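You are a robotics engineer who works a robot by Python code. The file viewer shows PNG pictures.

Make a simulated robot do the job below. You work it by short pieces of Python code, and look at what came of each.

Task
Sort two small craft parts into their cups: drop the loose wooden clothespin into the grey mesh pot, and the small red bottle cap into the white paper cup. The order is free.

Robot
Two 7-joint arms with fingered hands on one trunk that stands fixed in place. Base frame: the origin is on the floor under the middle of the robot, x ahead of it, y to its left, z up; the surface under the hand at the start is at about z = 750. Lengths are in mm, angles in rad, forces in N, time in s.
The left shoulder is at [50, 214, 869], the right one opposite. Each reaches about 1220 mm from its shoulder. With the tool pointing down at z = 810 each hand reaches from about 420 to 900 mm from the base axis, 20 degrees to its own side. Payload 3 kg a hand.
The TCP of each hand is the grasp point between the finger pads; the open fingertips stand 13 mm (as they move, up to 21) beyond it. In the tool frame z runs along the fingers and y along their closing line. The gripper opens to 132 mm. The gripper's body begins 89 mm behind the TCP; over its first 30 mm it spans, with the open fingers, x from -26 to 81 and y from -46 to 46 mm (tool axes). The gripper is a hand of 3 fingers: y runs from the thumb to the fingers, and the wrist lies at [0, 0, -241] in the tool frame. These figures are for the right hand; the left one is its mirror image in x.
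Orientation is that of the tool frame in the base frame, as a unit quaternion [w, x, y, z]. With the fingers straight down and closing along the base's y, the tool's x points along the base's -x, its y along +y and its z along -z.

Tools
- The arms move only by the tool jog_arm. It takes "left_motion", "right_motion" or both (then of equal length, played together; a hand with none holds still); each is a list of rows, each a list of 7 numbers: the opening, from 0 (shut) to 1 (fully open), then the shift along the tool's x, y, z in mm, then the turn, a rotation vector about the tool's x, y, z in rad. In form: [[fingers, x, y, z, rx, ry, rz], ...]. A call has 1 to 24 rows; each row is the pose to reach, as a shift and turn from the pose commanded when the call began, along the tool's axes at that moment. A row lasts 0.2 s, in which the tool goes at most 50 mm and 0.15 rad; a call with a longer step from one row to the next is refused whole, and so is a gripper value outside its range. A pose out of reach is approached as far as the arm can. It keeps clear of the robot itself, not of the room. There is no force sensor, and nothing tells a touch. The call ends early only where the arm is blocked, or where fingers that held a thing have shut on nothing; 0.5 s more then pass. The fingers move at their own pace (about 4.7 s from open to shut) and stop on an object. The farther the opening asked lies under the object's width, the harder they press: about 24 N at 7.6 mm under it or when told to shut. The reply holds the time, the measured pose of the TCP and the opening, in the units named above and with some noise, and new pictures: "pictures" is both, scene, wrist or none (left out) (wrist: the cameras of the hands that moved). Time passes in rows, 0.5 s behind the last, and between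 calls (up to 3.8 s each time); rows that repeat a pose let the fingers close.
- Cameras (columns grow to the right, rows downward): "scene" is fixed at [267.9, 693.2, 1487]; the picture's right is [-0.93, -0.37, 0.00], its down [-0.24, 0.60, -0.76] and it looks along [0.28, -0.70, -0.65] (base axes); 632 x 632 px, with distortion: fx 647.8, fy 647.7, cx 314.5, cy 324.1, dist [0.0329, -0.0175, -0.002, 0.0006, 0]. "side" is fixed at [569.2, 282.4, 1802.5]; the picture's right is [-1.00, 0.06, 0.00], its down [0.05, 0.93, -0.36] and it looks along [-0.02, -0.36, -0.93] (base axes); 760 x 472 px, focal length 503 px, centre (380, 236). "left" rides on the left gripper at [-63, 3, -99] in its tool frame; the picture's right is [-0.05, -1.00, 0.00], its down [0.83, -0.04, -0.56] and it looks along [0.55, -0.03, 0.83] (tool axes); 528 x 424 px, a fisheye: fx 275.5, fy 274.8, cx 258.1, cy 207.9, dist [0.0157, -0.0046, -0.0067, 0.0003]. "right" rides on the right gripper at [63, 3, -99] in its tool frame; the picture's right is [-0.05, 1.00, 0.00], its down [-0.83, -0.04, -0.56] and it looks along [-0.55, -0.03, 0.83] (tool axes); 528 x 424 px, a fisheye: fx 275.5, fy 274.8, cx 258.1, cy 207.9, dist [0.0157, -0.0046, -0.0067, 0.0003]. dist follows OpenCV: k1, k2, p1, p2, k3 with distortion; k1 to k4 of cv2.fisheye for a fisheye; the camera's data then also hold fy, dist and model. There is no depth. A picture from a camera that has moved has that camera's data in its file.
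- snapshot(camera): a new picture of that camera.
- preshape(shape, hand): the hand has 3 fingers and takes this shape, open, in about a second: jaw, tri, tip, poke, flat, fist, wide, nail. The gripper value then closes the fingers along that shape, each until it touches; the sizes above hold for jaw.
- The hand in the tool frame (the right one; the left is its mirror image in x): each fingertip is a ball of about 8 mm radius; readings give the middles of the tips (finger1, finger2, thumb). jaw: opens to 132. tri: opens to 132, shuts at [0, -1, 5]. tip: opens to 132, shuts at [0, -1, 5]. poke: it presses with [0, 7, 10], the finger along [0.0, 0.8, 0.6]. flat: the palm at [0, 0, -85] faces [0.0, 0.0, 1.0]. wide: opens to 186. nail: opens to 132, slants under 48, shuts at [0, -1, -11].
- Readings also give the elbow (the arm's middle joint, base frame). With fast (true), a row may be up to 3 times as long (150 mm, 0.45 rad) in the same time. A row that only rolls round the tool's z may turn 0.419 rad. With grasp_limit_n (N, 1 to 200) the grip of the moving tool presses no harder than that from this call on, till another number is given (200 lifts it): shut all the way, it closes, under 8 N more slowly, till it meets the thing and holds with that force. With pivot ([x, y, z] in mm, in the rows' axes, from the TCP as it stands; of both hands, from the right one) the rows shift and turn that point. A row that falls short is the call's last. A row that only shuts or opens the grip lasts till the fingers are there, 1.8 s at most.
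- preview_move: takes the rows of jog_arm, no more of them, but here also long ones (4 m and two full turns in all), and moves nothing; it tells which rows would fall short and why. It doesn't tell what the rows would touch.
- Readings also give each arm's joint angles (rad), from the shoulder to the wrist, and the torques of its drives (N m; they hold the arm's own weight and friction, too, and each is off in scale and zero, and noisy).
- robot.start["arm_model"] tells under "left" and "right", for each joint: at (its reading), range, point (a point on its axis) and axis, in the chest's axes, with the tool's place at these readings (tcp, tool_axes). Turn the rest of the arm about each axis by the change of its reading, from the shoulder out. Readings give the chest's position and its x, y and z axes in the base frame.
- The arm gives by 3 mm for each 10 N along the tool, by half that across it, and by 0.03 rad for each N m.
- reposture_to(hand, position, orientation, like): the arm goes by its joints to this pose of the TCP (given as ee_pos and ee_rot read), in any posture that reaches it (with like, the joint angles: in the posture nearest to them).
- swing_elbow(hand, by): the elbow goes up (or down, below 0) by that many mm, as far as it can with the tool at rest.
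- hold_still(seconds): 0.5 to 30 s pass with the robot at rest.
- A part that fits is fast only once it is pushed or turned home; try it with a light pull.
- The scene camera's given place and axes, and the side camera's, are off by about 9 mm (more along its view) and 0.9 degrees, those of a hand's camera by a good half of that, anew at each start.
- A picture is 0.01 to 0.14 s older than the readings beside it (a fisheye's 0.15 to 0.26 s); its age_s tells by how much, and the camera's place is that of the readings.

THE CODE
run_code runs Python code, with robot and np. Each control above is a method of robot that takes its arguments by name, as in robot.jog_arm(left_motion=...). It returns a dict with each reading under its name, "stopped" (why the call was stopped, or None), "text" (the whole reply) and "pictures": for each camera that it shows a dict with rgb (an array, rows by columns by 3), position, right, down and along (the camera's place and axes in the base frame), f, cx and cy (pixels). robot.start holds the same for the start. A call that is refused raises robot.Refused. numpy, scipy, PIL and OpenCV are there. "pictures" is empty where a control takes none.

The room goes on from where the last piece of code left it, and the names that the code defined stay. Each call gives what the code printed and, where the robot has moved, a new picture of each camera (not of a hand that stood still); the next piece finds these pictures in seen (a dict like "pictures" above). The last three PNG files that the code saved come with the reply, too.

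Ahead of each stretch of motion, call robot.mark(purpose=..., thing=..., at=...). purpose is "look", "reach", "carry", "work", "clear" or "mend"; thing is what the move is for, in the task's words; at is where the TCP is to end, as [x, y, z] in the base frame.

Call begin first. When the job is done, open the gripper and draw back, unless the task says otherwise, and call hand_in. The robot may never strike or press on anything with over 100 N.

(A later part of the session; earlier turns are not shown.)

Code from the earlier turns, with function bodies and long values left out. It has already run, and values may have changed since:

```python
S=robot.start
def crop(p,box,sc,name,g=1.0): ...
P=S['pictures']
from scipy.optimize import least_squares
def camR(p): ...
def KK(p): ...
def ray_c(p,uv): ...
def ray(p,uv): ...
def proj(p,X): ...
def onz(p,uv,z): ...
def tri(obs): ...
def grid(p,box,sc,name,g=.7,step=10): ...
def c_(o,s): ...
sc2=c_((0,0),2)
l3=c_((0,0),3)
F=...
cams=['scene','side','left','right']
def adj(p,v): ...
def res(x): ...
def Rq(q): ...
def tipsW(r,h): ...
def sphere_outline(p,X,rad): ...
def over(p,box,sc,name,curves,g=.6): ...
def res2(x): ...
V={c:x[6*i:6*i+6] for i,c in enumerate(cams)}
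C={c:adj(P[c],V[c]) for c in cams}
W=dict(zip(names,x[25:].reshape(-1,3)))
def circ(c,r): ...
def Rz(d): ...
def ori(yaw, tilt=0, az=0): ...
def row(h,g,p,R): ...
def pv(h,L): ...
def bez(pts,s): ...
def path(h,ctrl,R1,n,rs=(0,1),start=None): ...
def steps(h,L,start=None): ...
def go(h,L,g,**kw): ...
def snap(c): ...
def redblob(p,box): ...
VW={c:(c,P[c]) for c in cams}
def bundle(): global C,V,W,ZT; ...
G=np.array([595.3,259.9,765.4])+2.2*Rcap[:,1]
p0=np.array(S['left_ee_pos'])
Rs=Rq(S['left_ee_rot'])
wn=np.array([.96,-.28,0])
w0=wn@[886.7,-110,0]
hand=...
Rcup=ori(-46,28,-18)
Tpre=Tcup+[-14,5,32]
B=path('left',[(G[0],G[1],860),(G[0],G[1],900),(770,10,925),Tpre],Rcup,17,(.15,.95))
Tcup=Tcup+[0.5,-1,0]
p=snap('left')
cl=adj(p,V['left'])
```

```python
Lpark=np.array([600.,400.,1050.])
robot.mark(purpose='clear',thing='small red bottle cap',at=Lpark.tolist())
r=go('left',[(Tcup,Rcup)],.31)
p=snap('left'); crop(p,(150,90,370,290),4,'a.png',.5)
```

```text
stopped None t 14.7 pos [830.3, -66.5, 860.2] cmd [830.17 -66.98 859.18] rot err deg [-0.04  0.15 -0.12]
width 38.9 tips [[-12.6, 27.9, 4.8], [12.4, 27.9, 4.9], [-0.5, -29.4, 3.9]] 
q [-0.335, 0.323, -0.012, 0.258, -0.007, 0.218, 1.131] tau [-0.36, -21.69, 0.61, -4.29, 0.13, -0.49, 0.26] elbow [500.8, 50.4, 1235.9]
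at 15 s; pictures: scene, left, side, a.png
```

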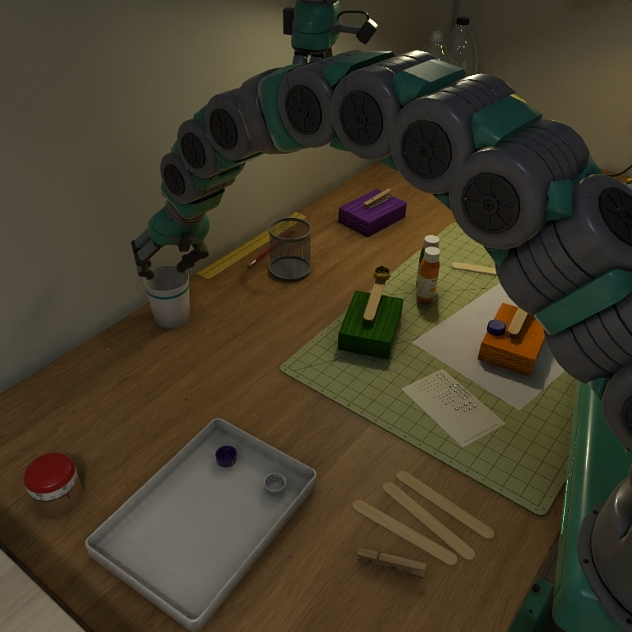

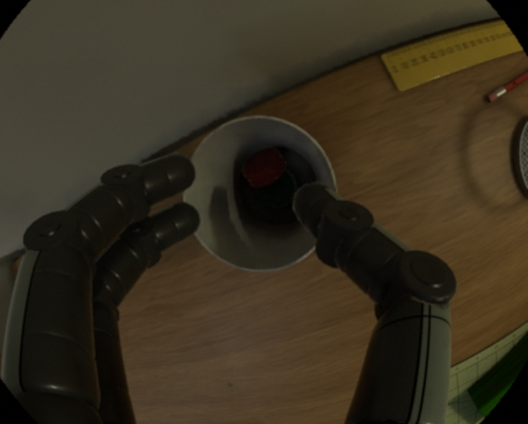

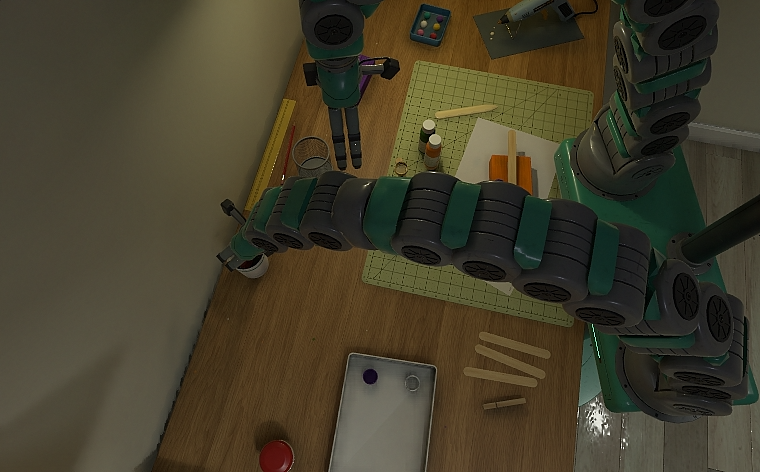

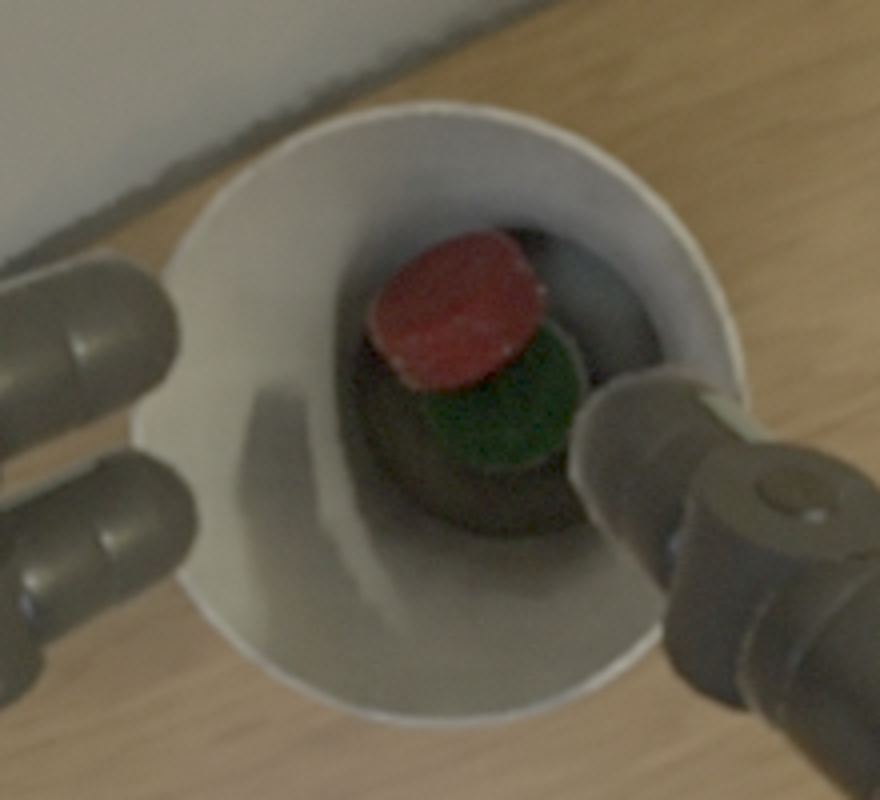

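```python
Lpark=np.array([620.,330.,1050.]); Rpark=ori(0)
robot.mark(purpose='clear',thing='small red bottle cap',at=Lpark.tolist())
B=path('left',[Tcup-110*Rcup[:,2],(690,160,1030),Lpark],Rpark,16,(.15,1)); print(steps('left',B))
t=pv('left',B); print(t)
if 'every row' in t:
    r=go('left',B,np.r_[.31,.31,np.linspace(.36,1,14)])
```

```text
(np.float64(38.57553517286299), 0.10388333600842897)
every row is in reach
left fingertips at the last pose, as now bent (base frame): [[632.0, 357.0, 1046.0], [608.0, 357.0, 1046.0], [620.0, 300.0, 1047.0]]
stopped None t 18.4 pos [620.3, 328.5, 1050.0] cmd [ 620.  330. 1050.] rot err deg [ 0.    0.   -0.23]
width 130.6 tips [[-11.8, 72.8, 5.4], [11.6, 72.7, 5.0], [-0.6, -75.3, 3.3]] 
q [0.087, 0.164, 0.08, 0.281, -0.14, 0.506, 1.41] tau [-0.53, -17.11, -1.43, -4.15, 0.0, -0.19, 0.27] elbow [378.7, 289.8, 1406.7]
at 18 s; pictures: scene, left, side
```

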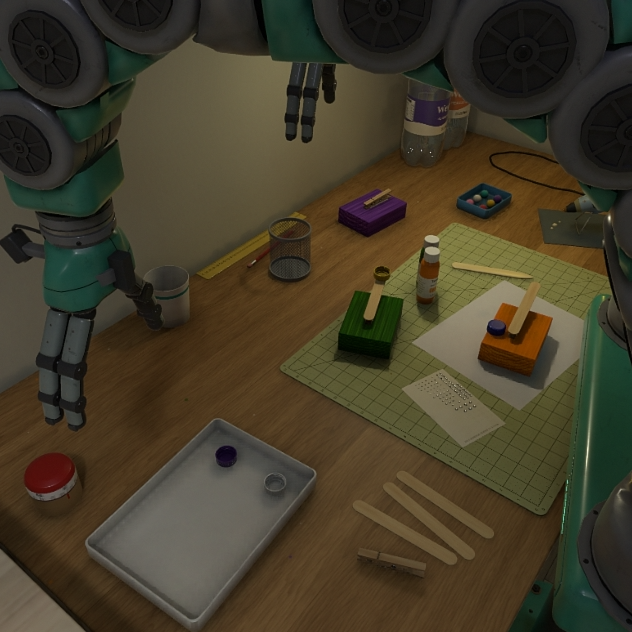

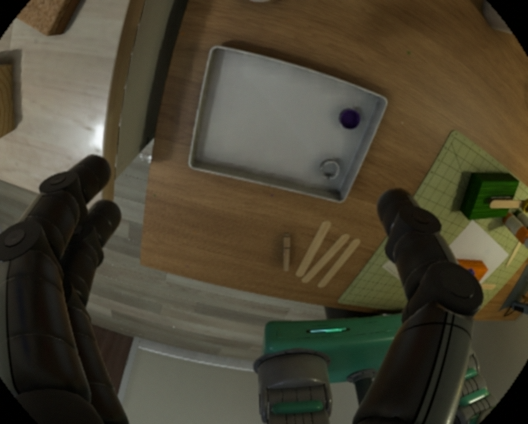

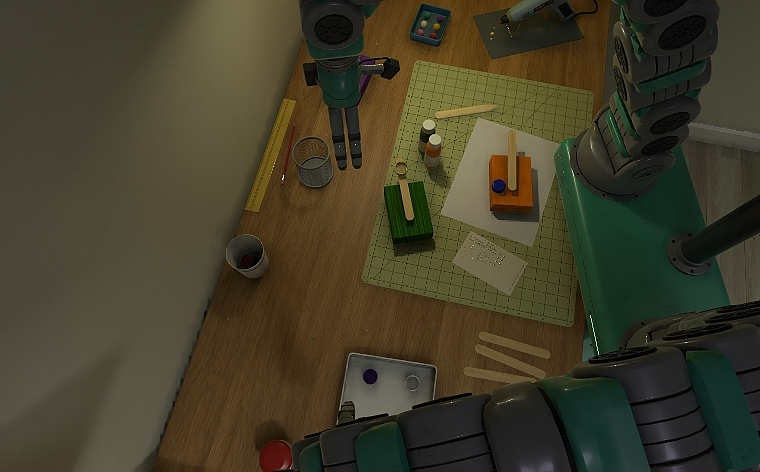

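```python
def toolcam(h):
    p=dict(adj(P[h],V[h])); Rs=Rq(S[h+'_ee_rot'])
    p['position']=Rs.T@(p['position']-S[h+'_ee_pos'])
    for k in('right','down','along'): p[k]=Rs.T@p[k]
    return p
TL=toolcam('left'); print(TL['position'])
def onx(p,uv,x):
    d=ray(p,uv)[0]; return p['position']+d*(x-p['position'][0])/d[0]
for xs in(-20,-21.5):
  print('open', onx(TL,l3(160,538),xs),onx(TL,l3(66,703),xs))
  print('46', onx(TL,l3(348,522),xs),onx(TL,l3(133,688),xs))
  print('23', onx(TL,c_((130,110),5)(60,312),xs),onx(TL,(61,221),xs))
print('thumb',onx(TL,l3(1078,647),-11),onx(TL,c_((130,110),5)(1002,510),-11))
print('tips',onx(TL,l3(510,521),-12),onx(TL,l3(525,661),12),onx(TL,l3(965,612),0))
ring=onz(C['left1'],[c_((113,17),10)(*u) for u in [(210,440),(520,400),(380,262),(350,590),(240,520),(500,505),(290,295)]],764.9)
rr=np.linalg.norm(ring-W['red2'],axis=1); print(rr)
k5=c_((130,110),5); us=[k5(*u) for u in [(560,388),(636,418),(662,480),(620,540),(560,558),(500,548),(455,460)]]
for z in (-2,0,2,4,6):
    Q=onz(TL,us,z); f=least_squares(lambda c:np.linalg.norm(Q[:,:2]-c[:2],axis=1)-c[2],[0,0,8]).x; print(z,f)
crop(snap('scene'),(350,535,435,590),14,'a.png',.5)
```

```text
[-61.03  -3.45 -91.61]
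open [-20.    71.7  -15.93] [-20.    60.8  -47.93]
46 [-20.    44.83 -11.82] [-20.    53.64 -44.72]
23 [-20.    35.06 -10.43] [-20.    49.71 -40.63]
open [-21.5   68.95 -18.7 ] [-21.5   58.45 -49.52]
46 [-21.5   43.07 -14.73] [-21.5   51.55 -46.43]
23 [-21.5   33.65 -13.4 ] [-21.5   47.77 -42.49]
thumb [-11.   -40.03 -18.44] [-11.   -29.93 -16.9 ]
tips [-12.    29.92   4.62] [12.   30.88  5.58] [  0.   -33.15   5.39]
[8.58 8.33 8.5  8.55 8.34 8.42 8.13]
-2 [-2.48  0.6   8.05]
0 [-1.17  0.69  8.23]
2 [0.14 0.78 8.41]
4 [1.44 0.87 8.59]
6 [2.75 0.96 8.77]
at 18 s; pictures: a.png
```

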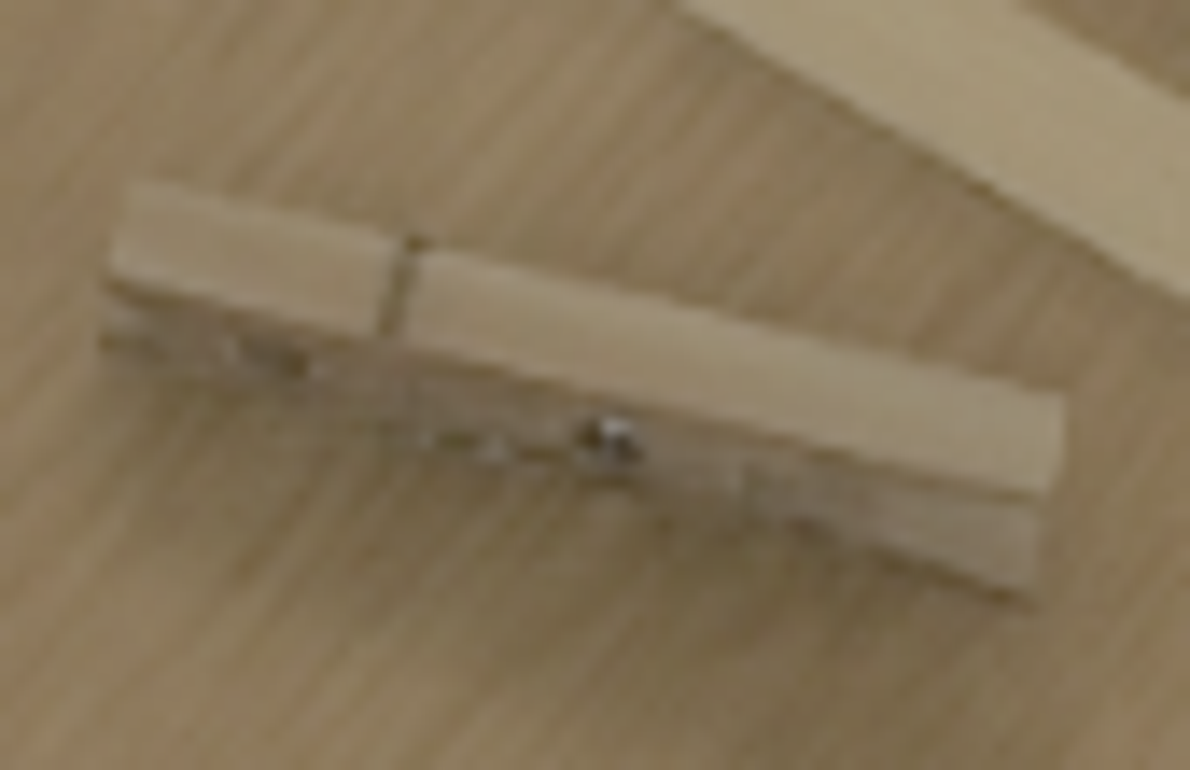

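```python
dpin=W['pinF']-W['pinR']; yawp=np.degrees(np.arctan2(dpin[1],dpin[0])); Gp=W['pinF']-dpin*.41; Gp[2]=765; print(yawp,Gp)
Rpin=ori(yawp)
A=path('right',[(490,40,1000),(Gp[0],Gp[1],900),(Gp[0],Gp[1],808)],Rpin,19); print(steps('right',A))
t=pv('right',A); print(t)
if 'every row' in t:
    robot.mark(purpose='reach',thing='loose wooden clothespin',at=Gp.tolist())
    r=go('right',A,np.linspace(.95,.22,19))
    N4={c:snap(c) for c in cams}; cr=adj(N4['right'],V['right']); tr1=tipsW(r,'right')
    over(cr,(150,40,390,260),5,'a.png',[('cyan',sphere_outline(cr,t,8)) for t in tr1]+[('yellow',proj(cr,[W['pinF'],W['pinS'],W['pinR']]))],g=.5)
    over(N4['scene'],(330,480,460,600),8,'b.png',[('cyan',sphere_outline(C['scene'],t,8)) for t in tr1])
```

```text
4.830471647240095 [338.2  255.25 765.  ]
(np.float64(39.0854529832167), 0.0013140092711634722)
every row is in reach
right fingertips at the last pose, as now bent (base frame): [[319.0, 326.0, 802.0], [343.0, 328.0, 802.0], [344.0, 179.0, 803.0]]
stopped None t 23.4 pos [337.8, 255.5, 806.0] cmd [338.2  255.25 808.  ] rot err deg [-0.34 -0.01  0.1 ]
width 27.7 tips [[11.7, 19.0, 2.4], [-12.7, 19.0, 2.5], [-0.3, -16.7, 1.9]] 
q [-0.962, 0.215, -0.077, 0.433, 0.173, 0.257, -0.726] tau [-1.65, -13.72, 0.85, -0.91, -0.11, 0.03, -0.34] elbow [241.0, 133.7, 1289.4]
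at 23 s; pictures: scene, right, side, a.png, b.png
```

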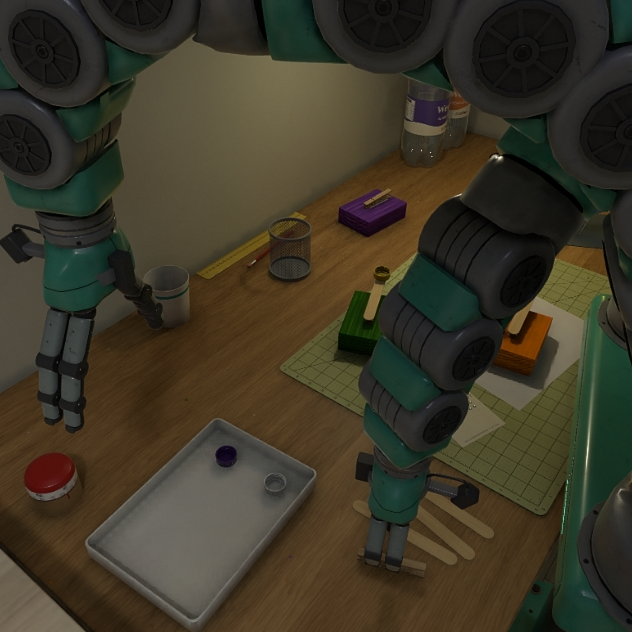

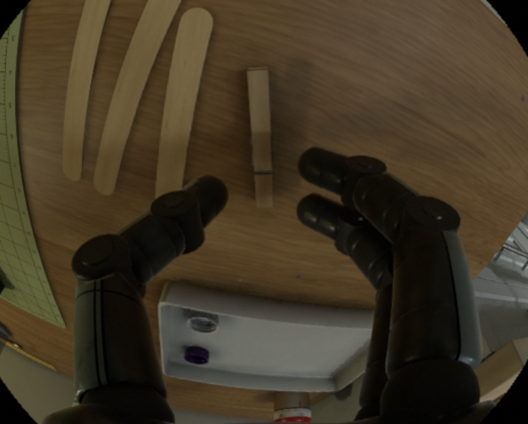

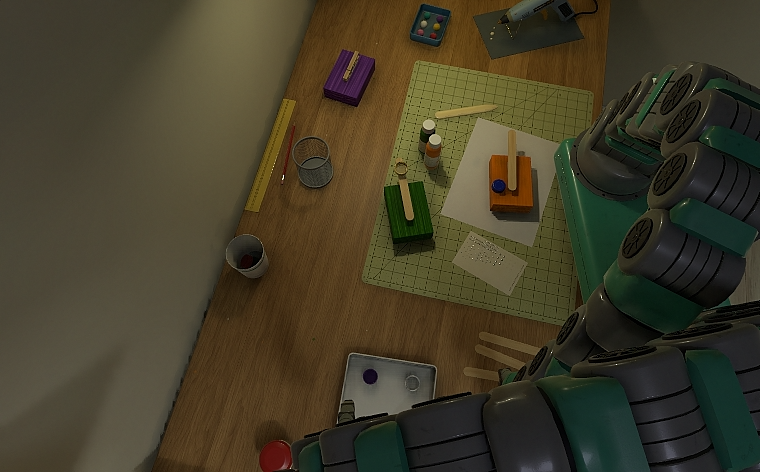

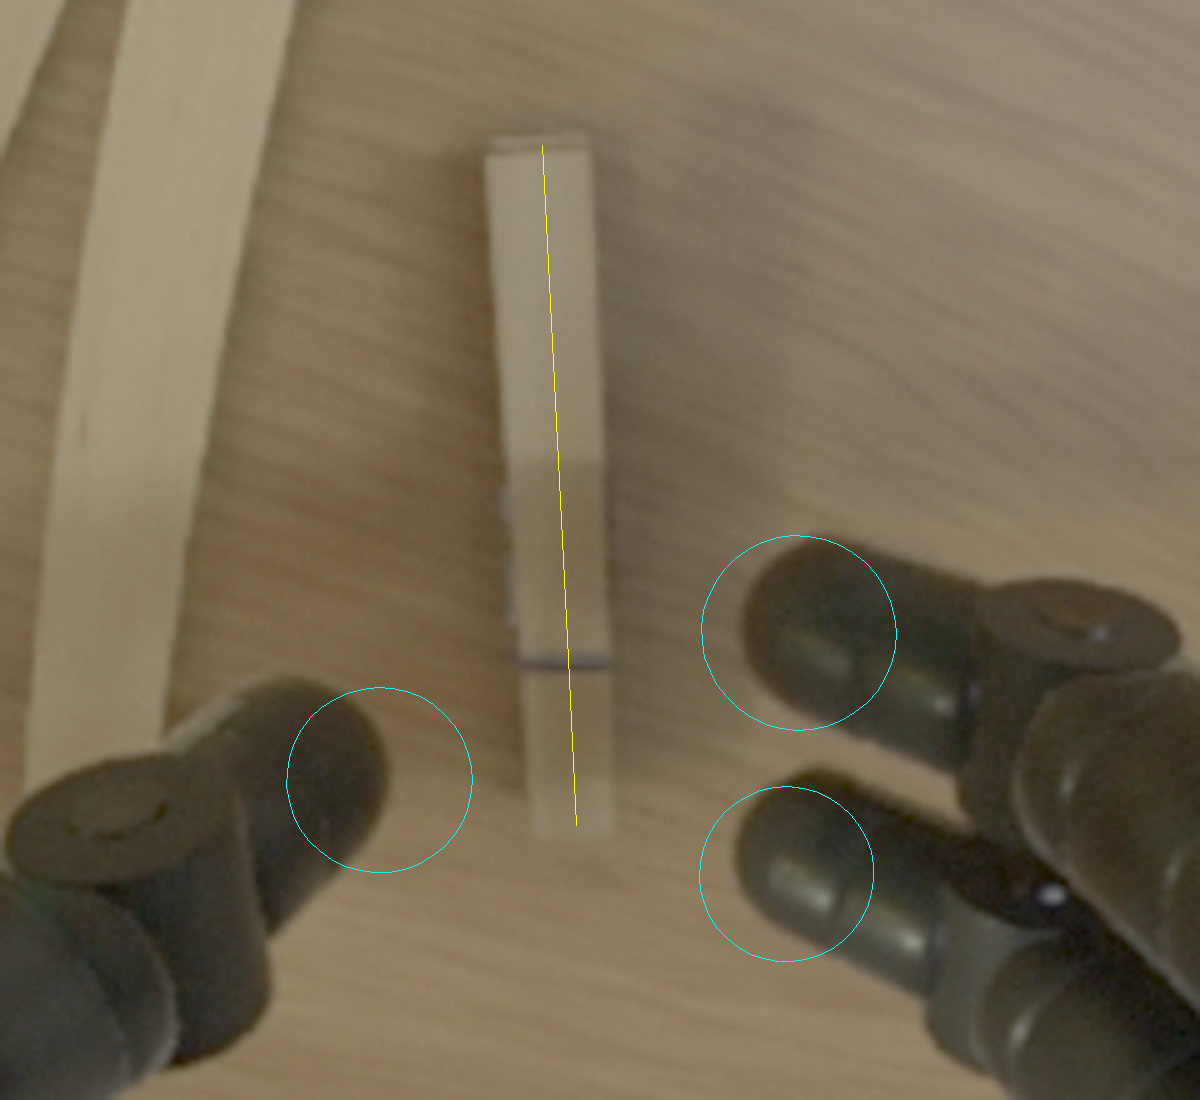

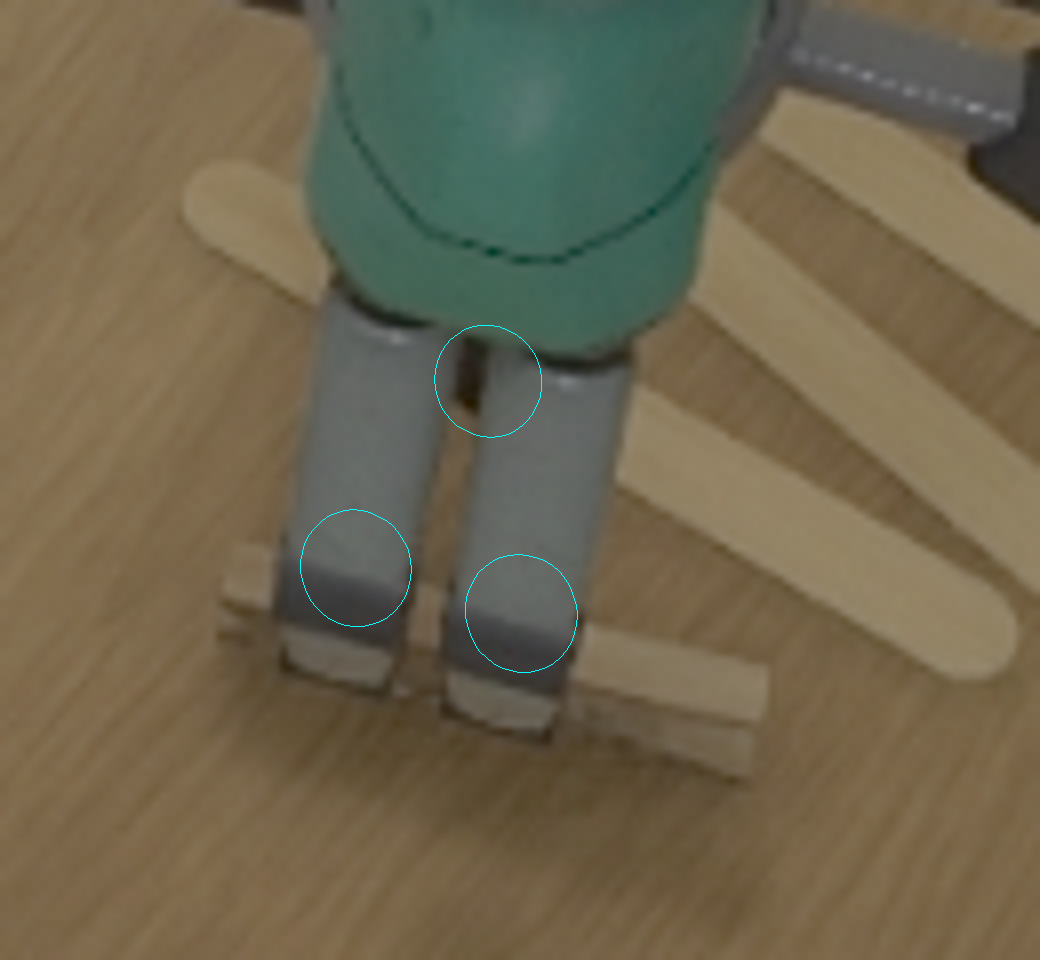

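```python
VW['right1']=('right',N4['right']); k5=c_((150,40),5)
F['pinR'][1]['right1']=k5(539,151);F['pinS'][1]['right1']=k5(563,662);F['pinF'][1]['right1']=k5(573,836)
print(N4['right']['position'],seen['right']['position'],r['right_ee_pos'])
print(Rq(r['right_ee_rot']).T@(N4['right']['position']-r['right_ee_pos']))
cr=adj(N4['right'],V['right'])
over(cr,(40,0,400,380),3,'a.png',[('yellow',proj(cr,W[k])) for k in ['st1','st2','st3','ps','clear','purple']],g=.5)
print(np.linalg.norm(onz(cr,k5(539,151),W['pinR'][2])-onz(cr,k5(573,836),W['pinF'][2])),np.linalg.norm(dpin))
```

```text
[275.2 252.4 905.2] [275.2 252.4 905.2] [337.8, 255.5, 806.0]
[ 62.66   1.7  -99.2 ]
83.91663721082544 82.86948770893521
at 23 s; pictures: a.png
```

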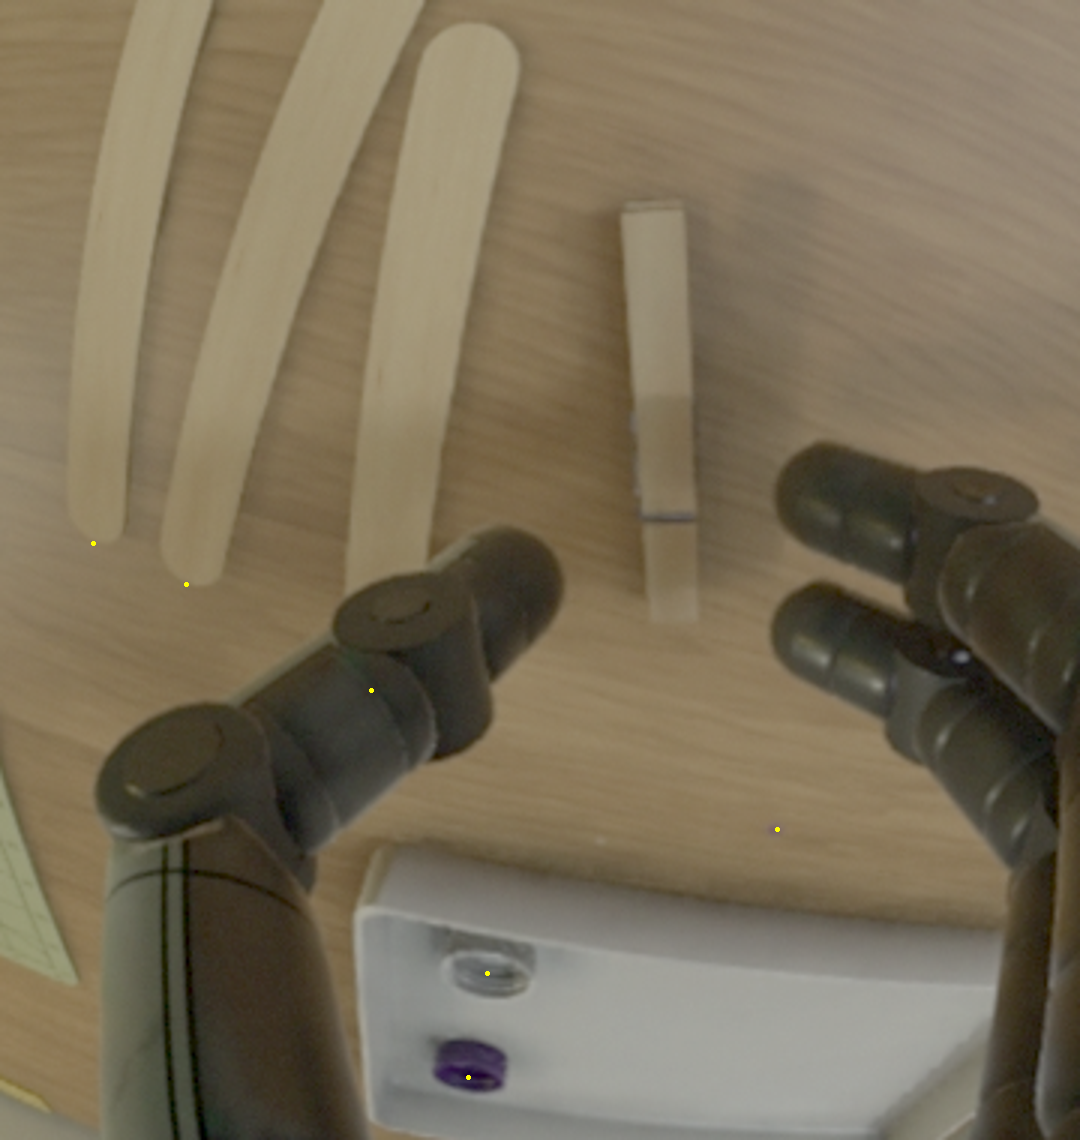

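```python
Gp=np.array([338.6,254.8,766.3])
r=go('right',path('right',[Gp],Rpin,5),.22)
p=snap('right'); crop(p,(150,40,390,280),4,'a.png',.5)
```

```text
stopped None t 24.8 pos [339.2, 256.6, 764.7] cmd [338.6 254.8 766.3] rot err deg [-0.34 -0.13  0.1 ]
width 28.9 tips [[12.5, 22.5, 4.9], [-12.0, 22.6, 5.3], [-0.7, -22.8, 4.2]] 
q [-0.986, 0.239, -0.045, 0.44, 0.105, 0.223, -0.693] tau [-1.5, -14.81, -0.29, -1.82, -0.24, 0.01, -0.41] elbow [260.4, 141.7, 1258.7]
at 25 s; pictures: scene, right, side, a.png
```

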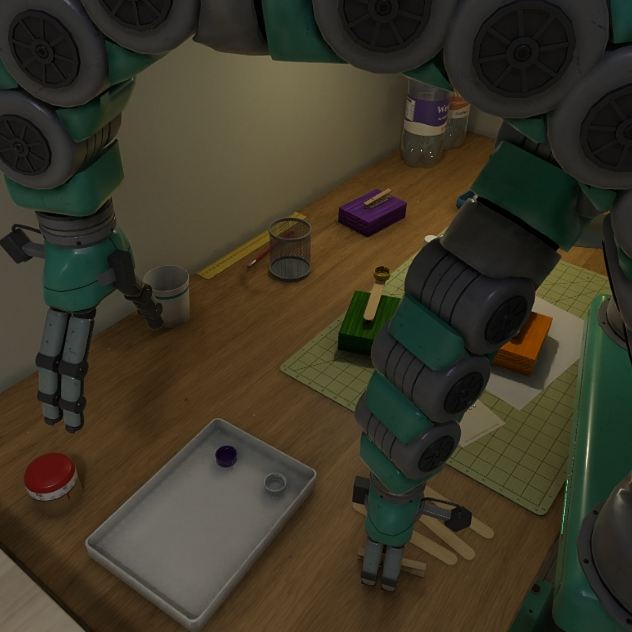

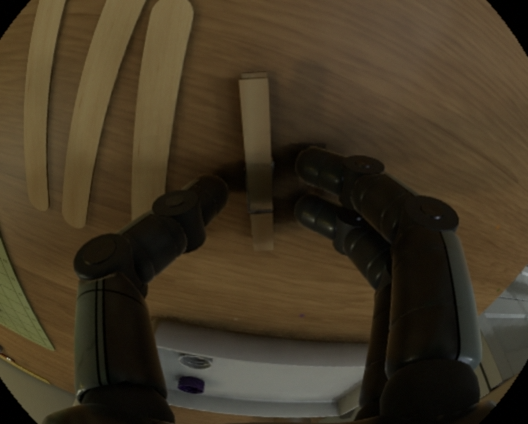

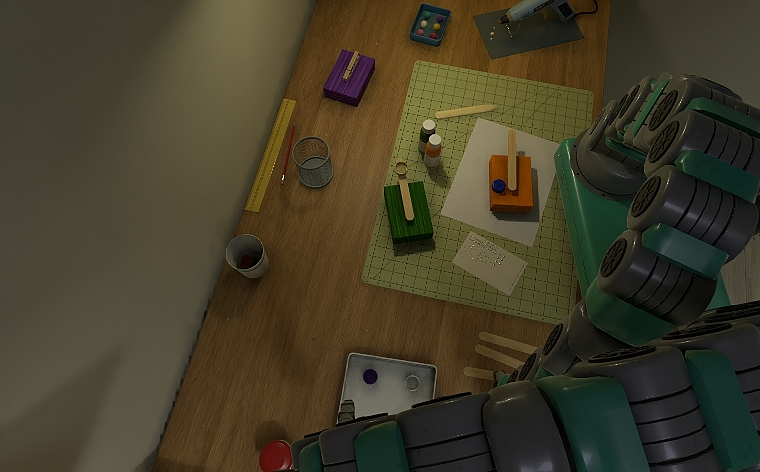

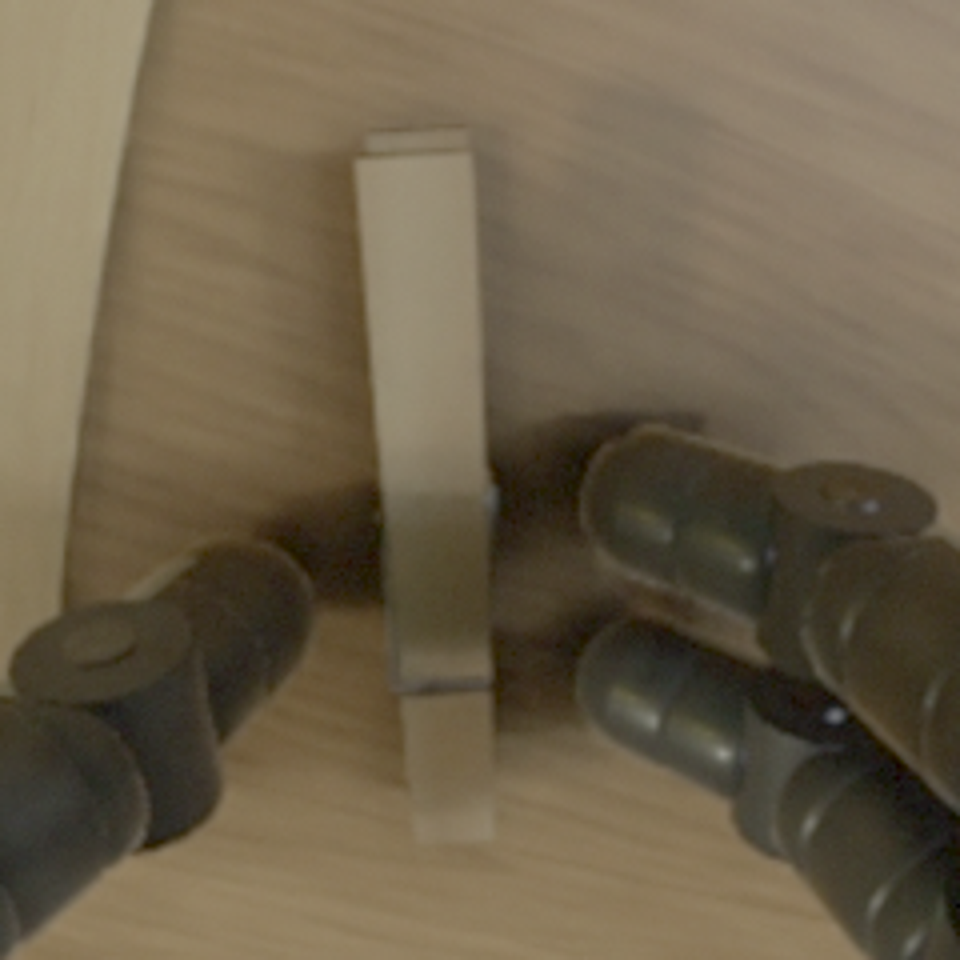

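```python
cr2=adj(p,V['right']); k4=c_((150,40),4)
Xs,_=tri([(cr,k5(563,662)),(cr2,k4(442,687))]); Xf,_=tri([(cr,k5(573,836)),(cr2,k4(454,842))]); print(Xs,Xf,tipsW(r,'right'))
Gp2=Gp+[0,-.8,-.8]
r=go('right',[(Gp2,Rpin)]*5,0.,grasp_limit_n=10)
p=snap('right'); crop(p,(150,40,390,280),4,'a.png',.5)
```

```text
[349.11 255.54 761.32] [374.61 257.96 759.56] [[324.82 277.91 759.64]
 [349.23 280.12 759.28]
 [341.87 233.92 760.64]]
stopped None t 26.3 pos [338.4, 253.6, 765.1] cmd [338.6 254.  765.5] rot err deg [-0.34 -0.13  0.1 ]
width 5.7 tips [[11.8, 11.9, 5.2], [-12.5, 11.2, 5.0], [-0.1, -11.9, 3.7]] 
q [-0.986, 0.239, -0.045, 0.442, 0.105, 0.222, -0.693] tau [-2.33, -11.86, 0.81, -0.82, -0.1, -0.56, -0.38] elbow [259.1, 144.9, 1259.8]
at 26 s; pictures: scene, right, side, a.png
```

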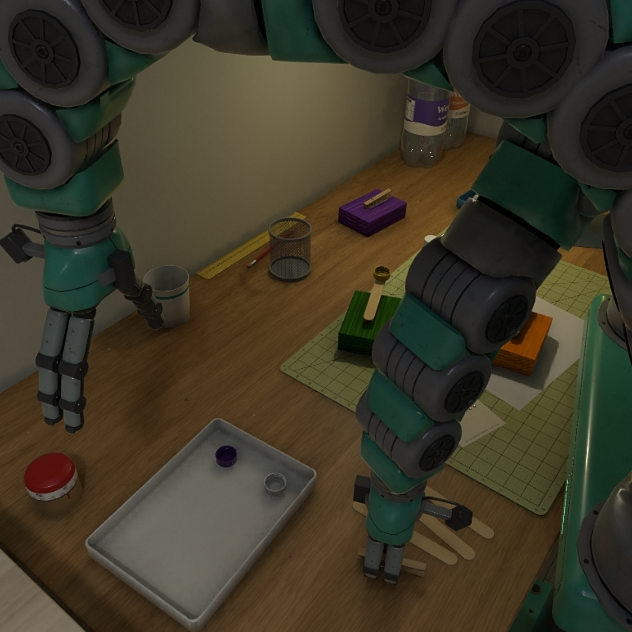

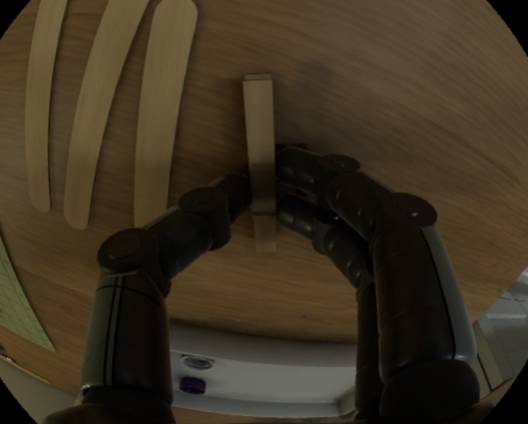

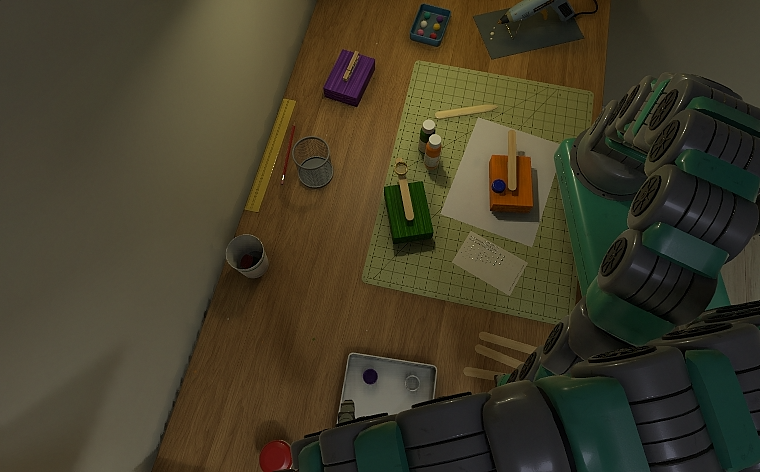

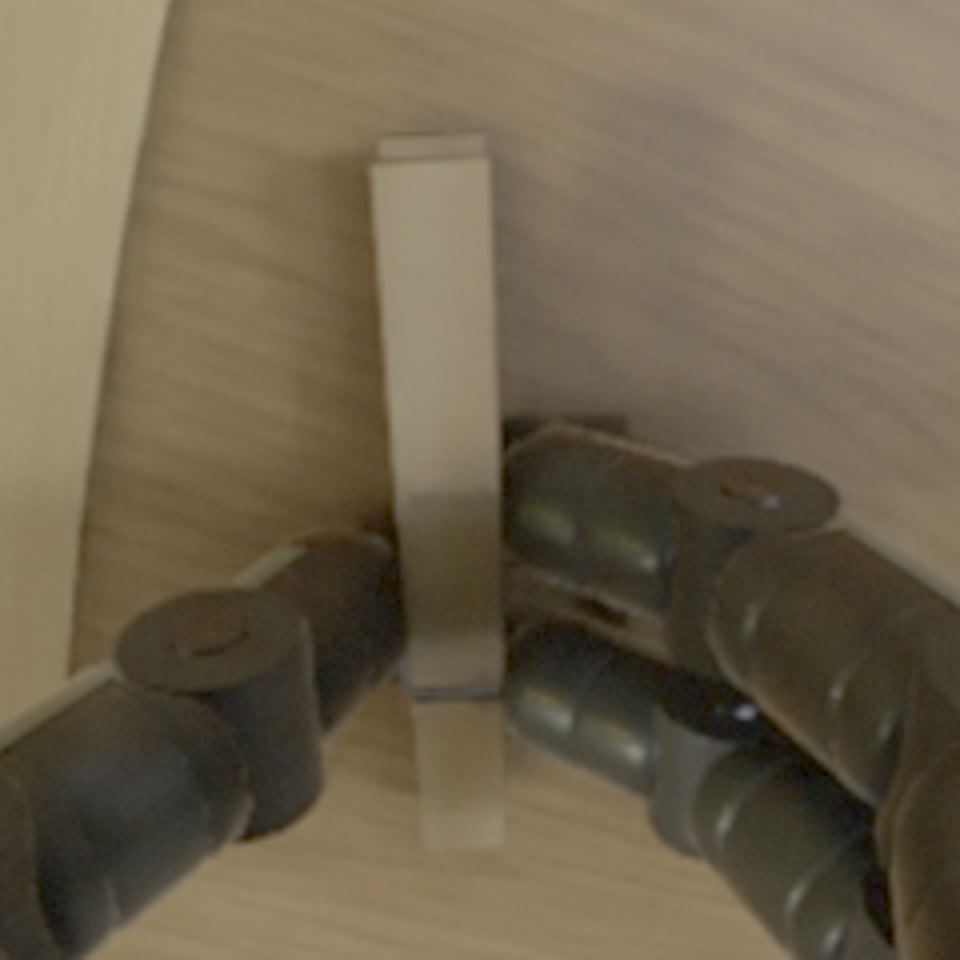

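```python
Rpot=ori(-60,68,-60); uaz=np.array([.5,-.866,0])
Tpot=np.array([693.9,-283,876])-3*uaz; Tpre=Tpot+[0,0,45]
B=path('right',[(Gp2[0],Gp2[1],860),(Gp2[0],Gp2[1],910),(630,-190,960),Tpre],Rpot,23,(.1,.95)); print(steps('right',B))
t=pv('right',B+[(Tpot,Rpot)]); print(t)
if 'every row' in t:
    robot.mark(purpose='carry',thing='loose wooden clothespin to the grey mesh pot',at=Tpot.tolist())
    r=go('right',B,0.)
    N5={c:snap(c) for c in cams}; cr=adj(N5['right'],V['right'])
    over(cr,(100,0,420,300),3,'a.png',[('yellow',proj(cr,circ(W['potrim'],40)))],g=.5)
    over(N5['scene'],(230,130,380,300),6,'b.png',[('yellow',proj(C['scene'],circ(W['potrim'],40)))])
    over(N5['side'],(270,100,380,210),8,'c.png',[('yellow',proj(C['side'],circ(W['potrim'],40)))])
```

```text
(np.float64(38.0207098211726), 0.12381444909966789)
every row is in reach
right fingertips at the last pose, as now bent (base frame): [[702.0, -276.0, 863.0], [707.0, -284.0, 885.0], [684.0, -291.0, 874.0]]
stopped None t 31.4 pos [692.6, -281.9, 920.5] cmd [ 692.4 -280.4  921. ] rot err deg [-0.21 -0.03 -0.06]
width 6.7 tips [[11.8, 11.9, 5.2], [-12.5, 11.2, 5.0], [0.5, -9.7, 4.2]] 
q [-0.012, 0.223, -0.513, 0.435, -0.613, 0.267, 0.686] tau [-0.97, -12.12, 3.23, 0.85, -0.93, 0.4, -0.35] elbow [382.8, 8.3, 1194.1]
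at 31 s; pictures: scene, right, side, a.png, b.png, c.png
```

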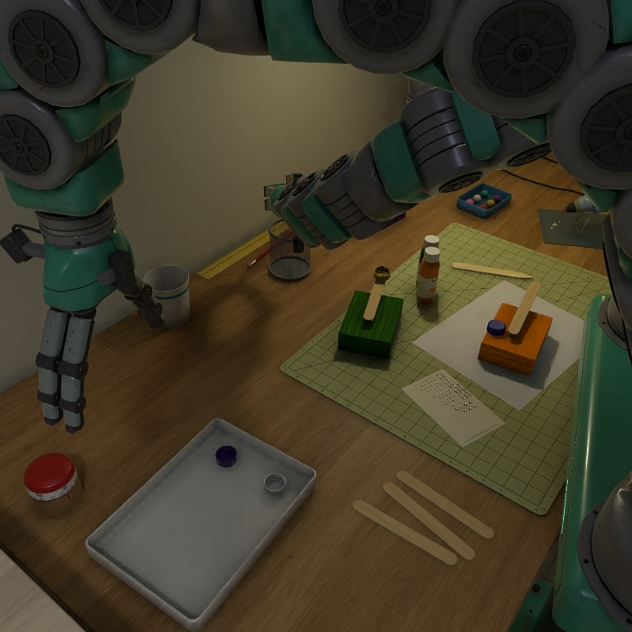

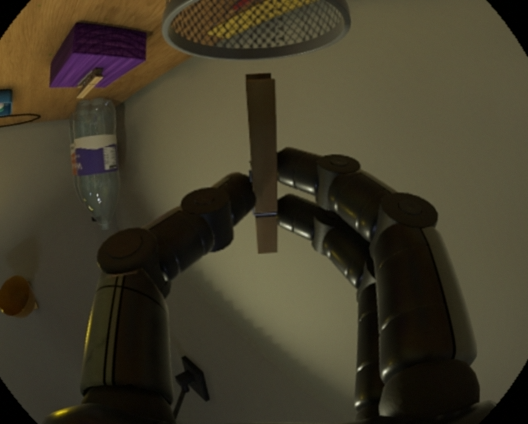

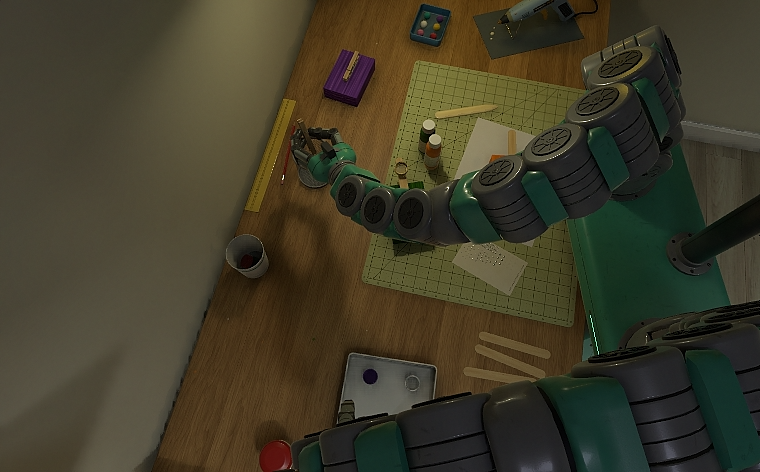

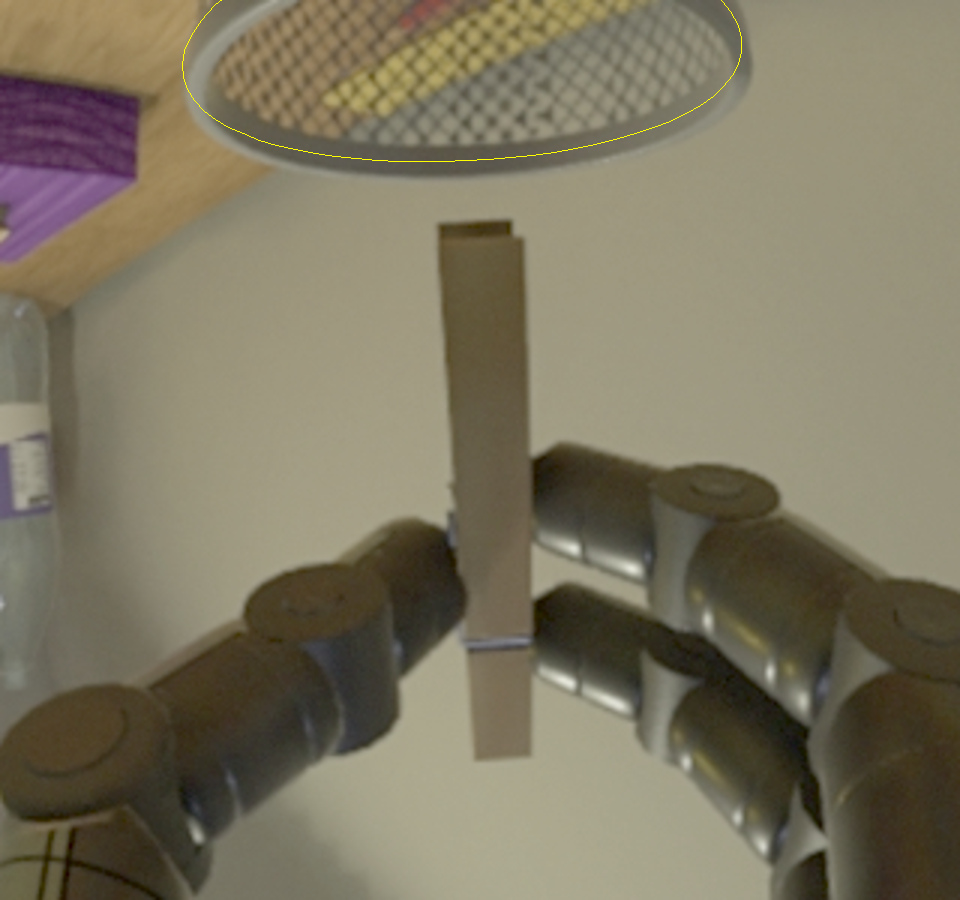

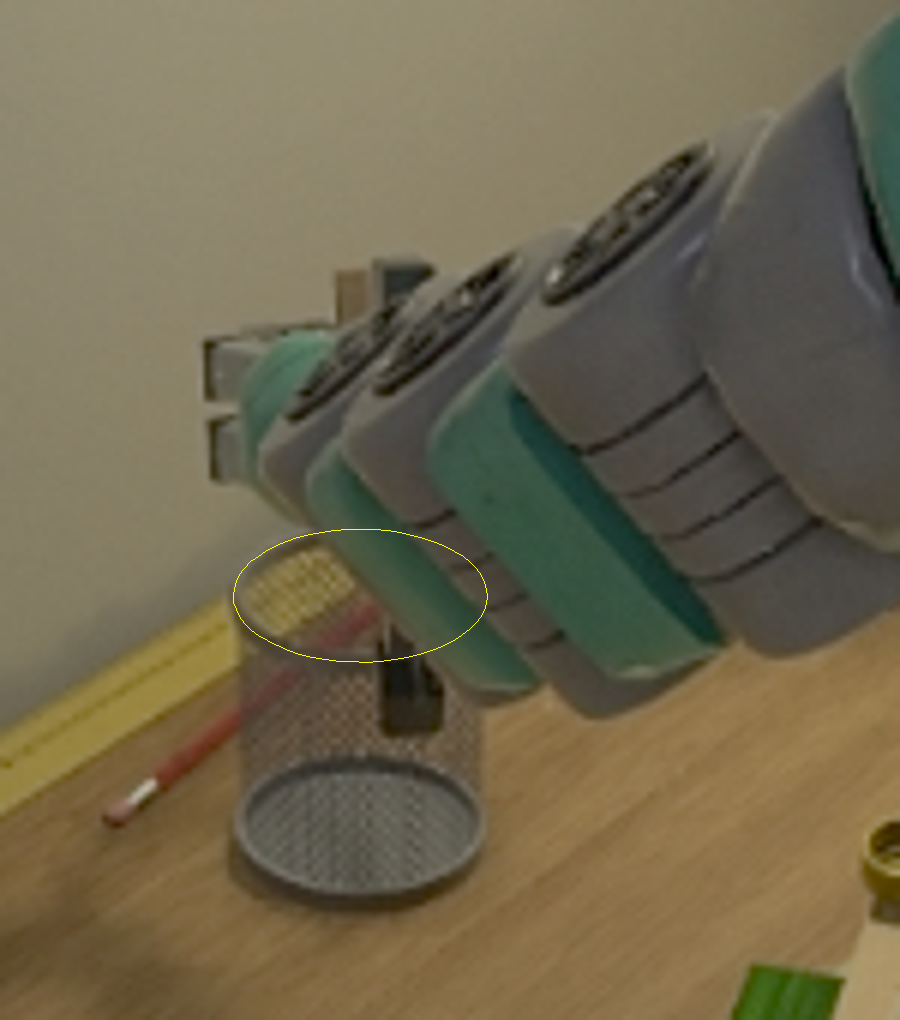

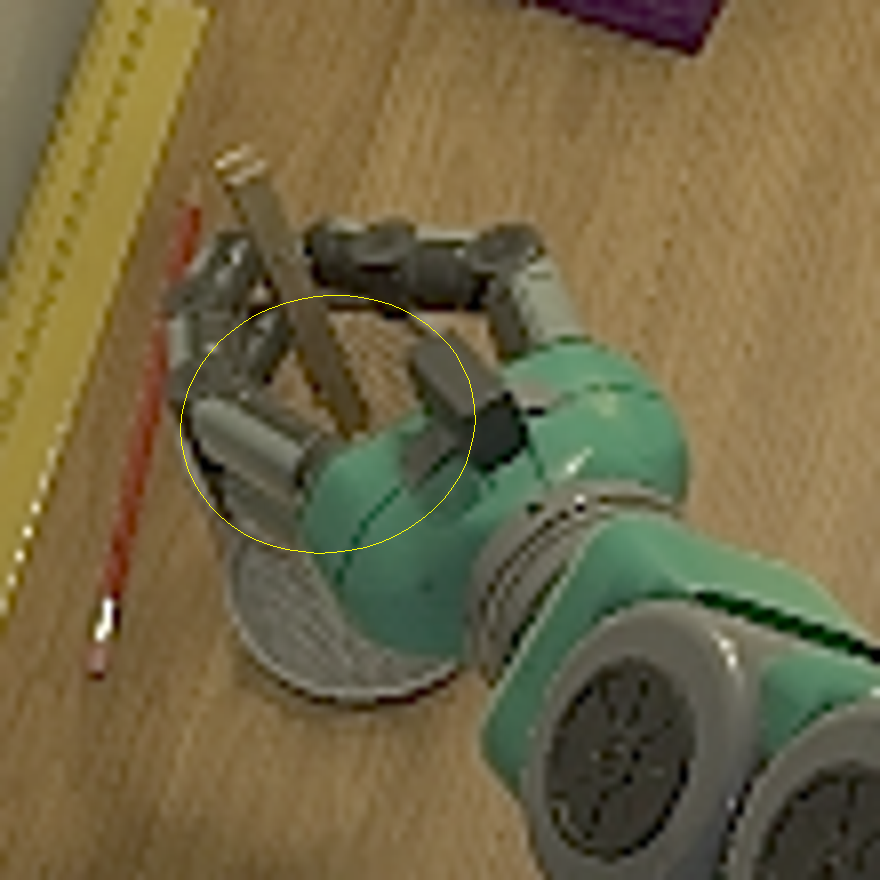

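```python
Tpot=Tpot+[0.5,1,1]
r=go('right',path('right',[Tpot],Rpot,5),0.)
N6={c:snap(c) for c in cams}; cr=adj(N6['right'],V['right'])
over(cr,(100,0,420,300),3,'a.png',[('yellow',proj(cr,circ(W['potrim']+[0,0,3],40)))],g=.5)
crop(N6['side'],(270,100,380,210),8,'c.png',.6)
```

```text
stopped None t 32.8 pos [691.7, -280.7, 876.3] cmd [ 692.9 -279.4  877. ] rot err deg [-0.37 -0.12 -0.13]
width 6.9 tips [[11.8, 11.9, 5.2], [-12.5, 11.2, 5.0], [-0.5, -11.0, 3.6]] 
q [-0.002, 0.255, -0.522, 0.433, -0.672, 0.269, 0.806] tau [-2.32, -12.37, 3.66, 0.98, -0.71, 0.46, -0.4] elbow [394.1, 9.5, 1161.5]
at 33 s; pictures: scene, right, side, a.png, c.png
```

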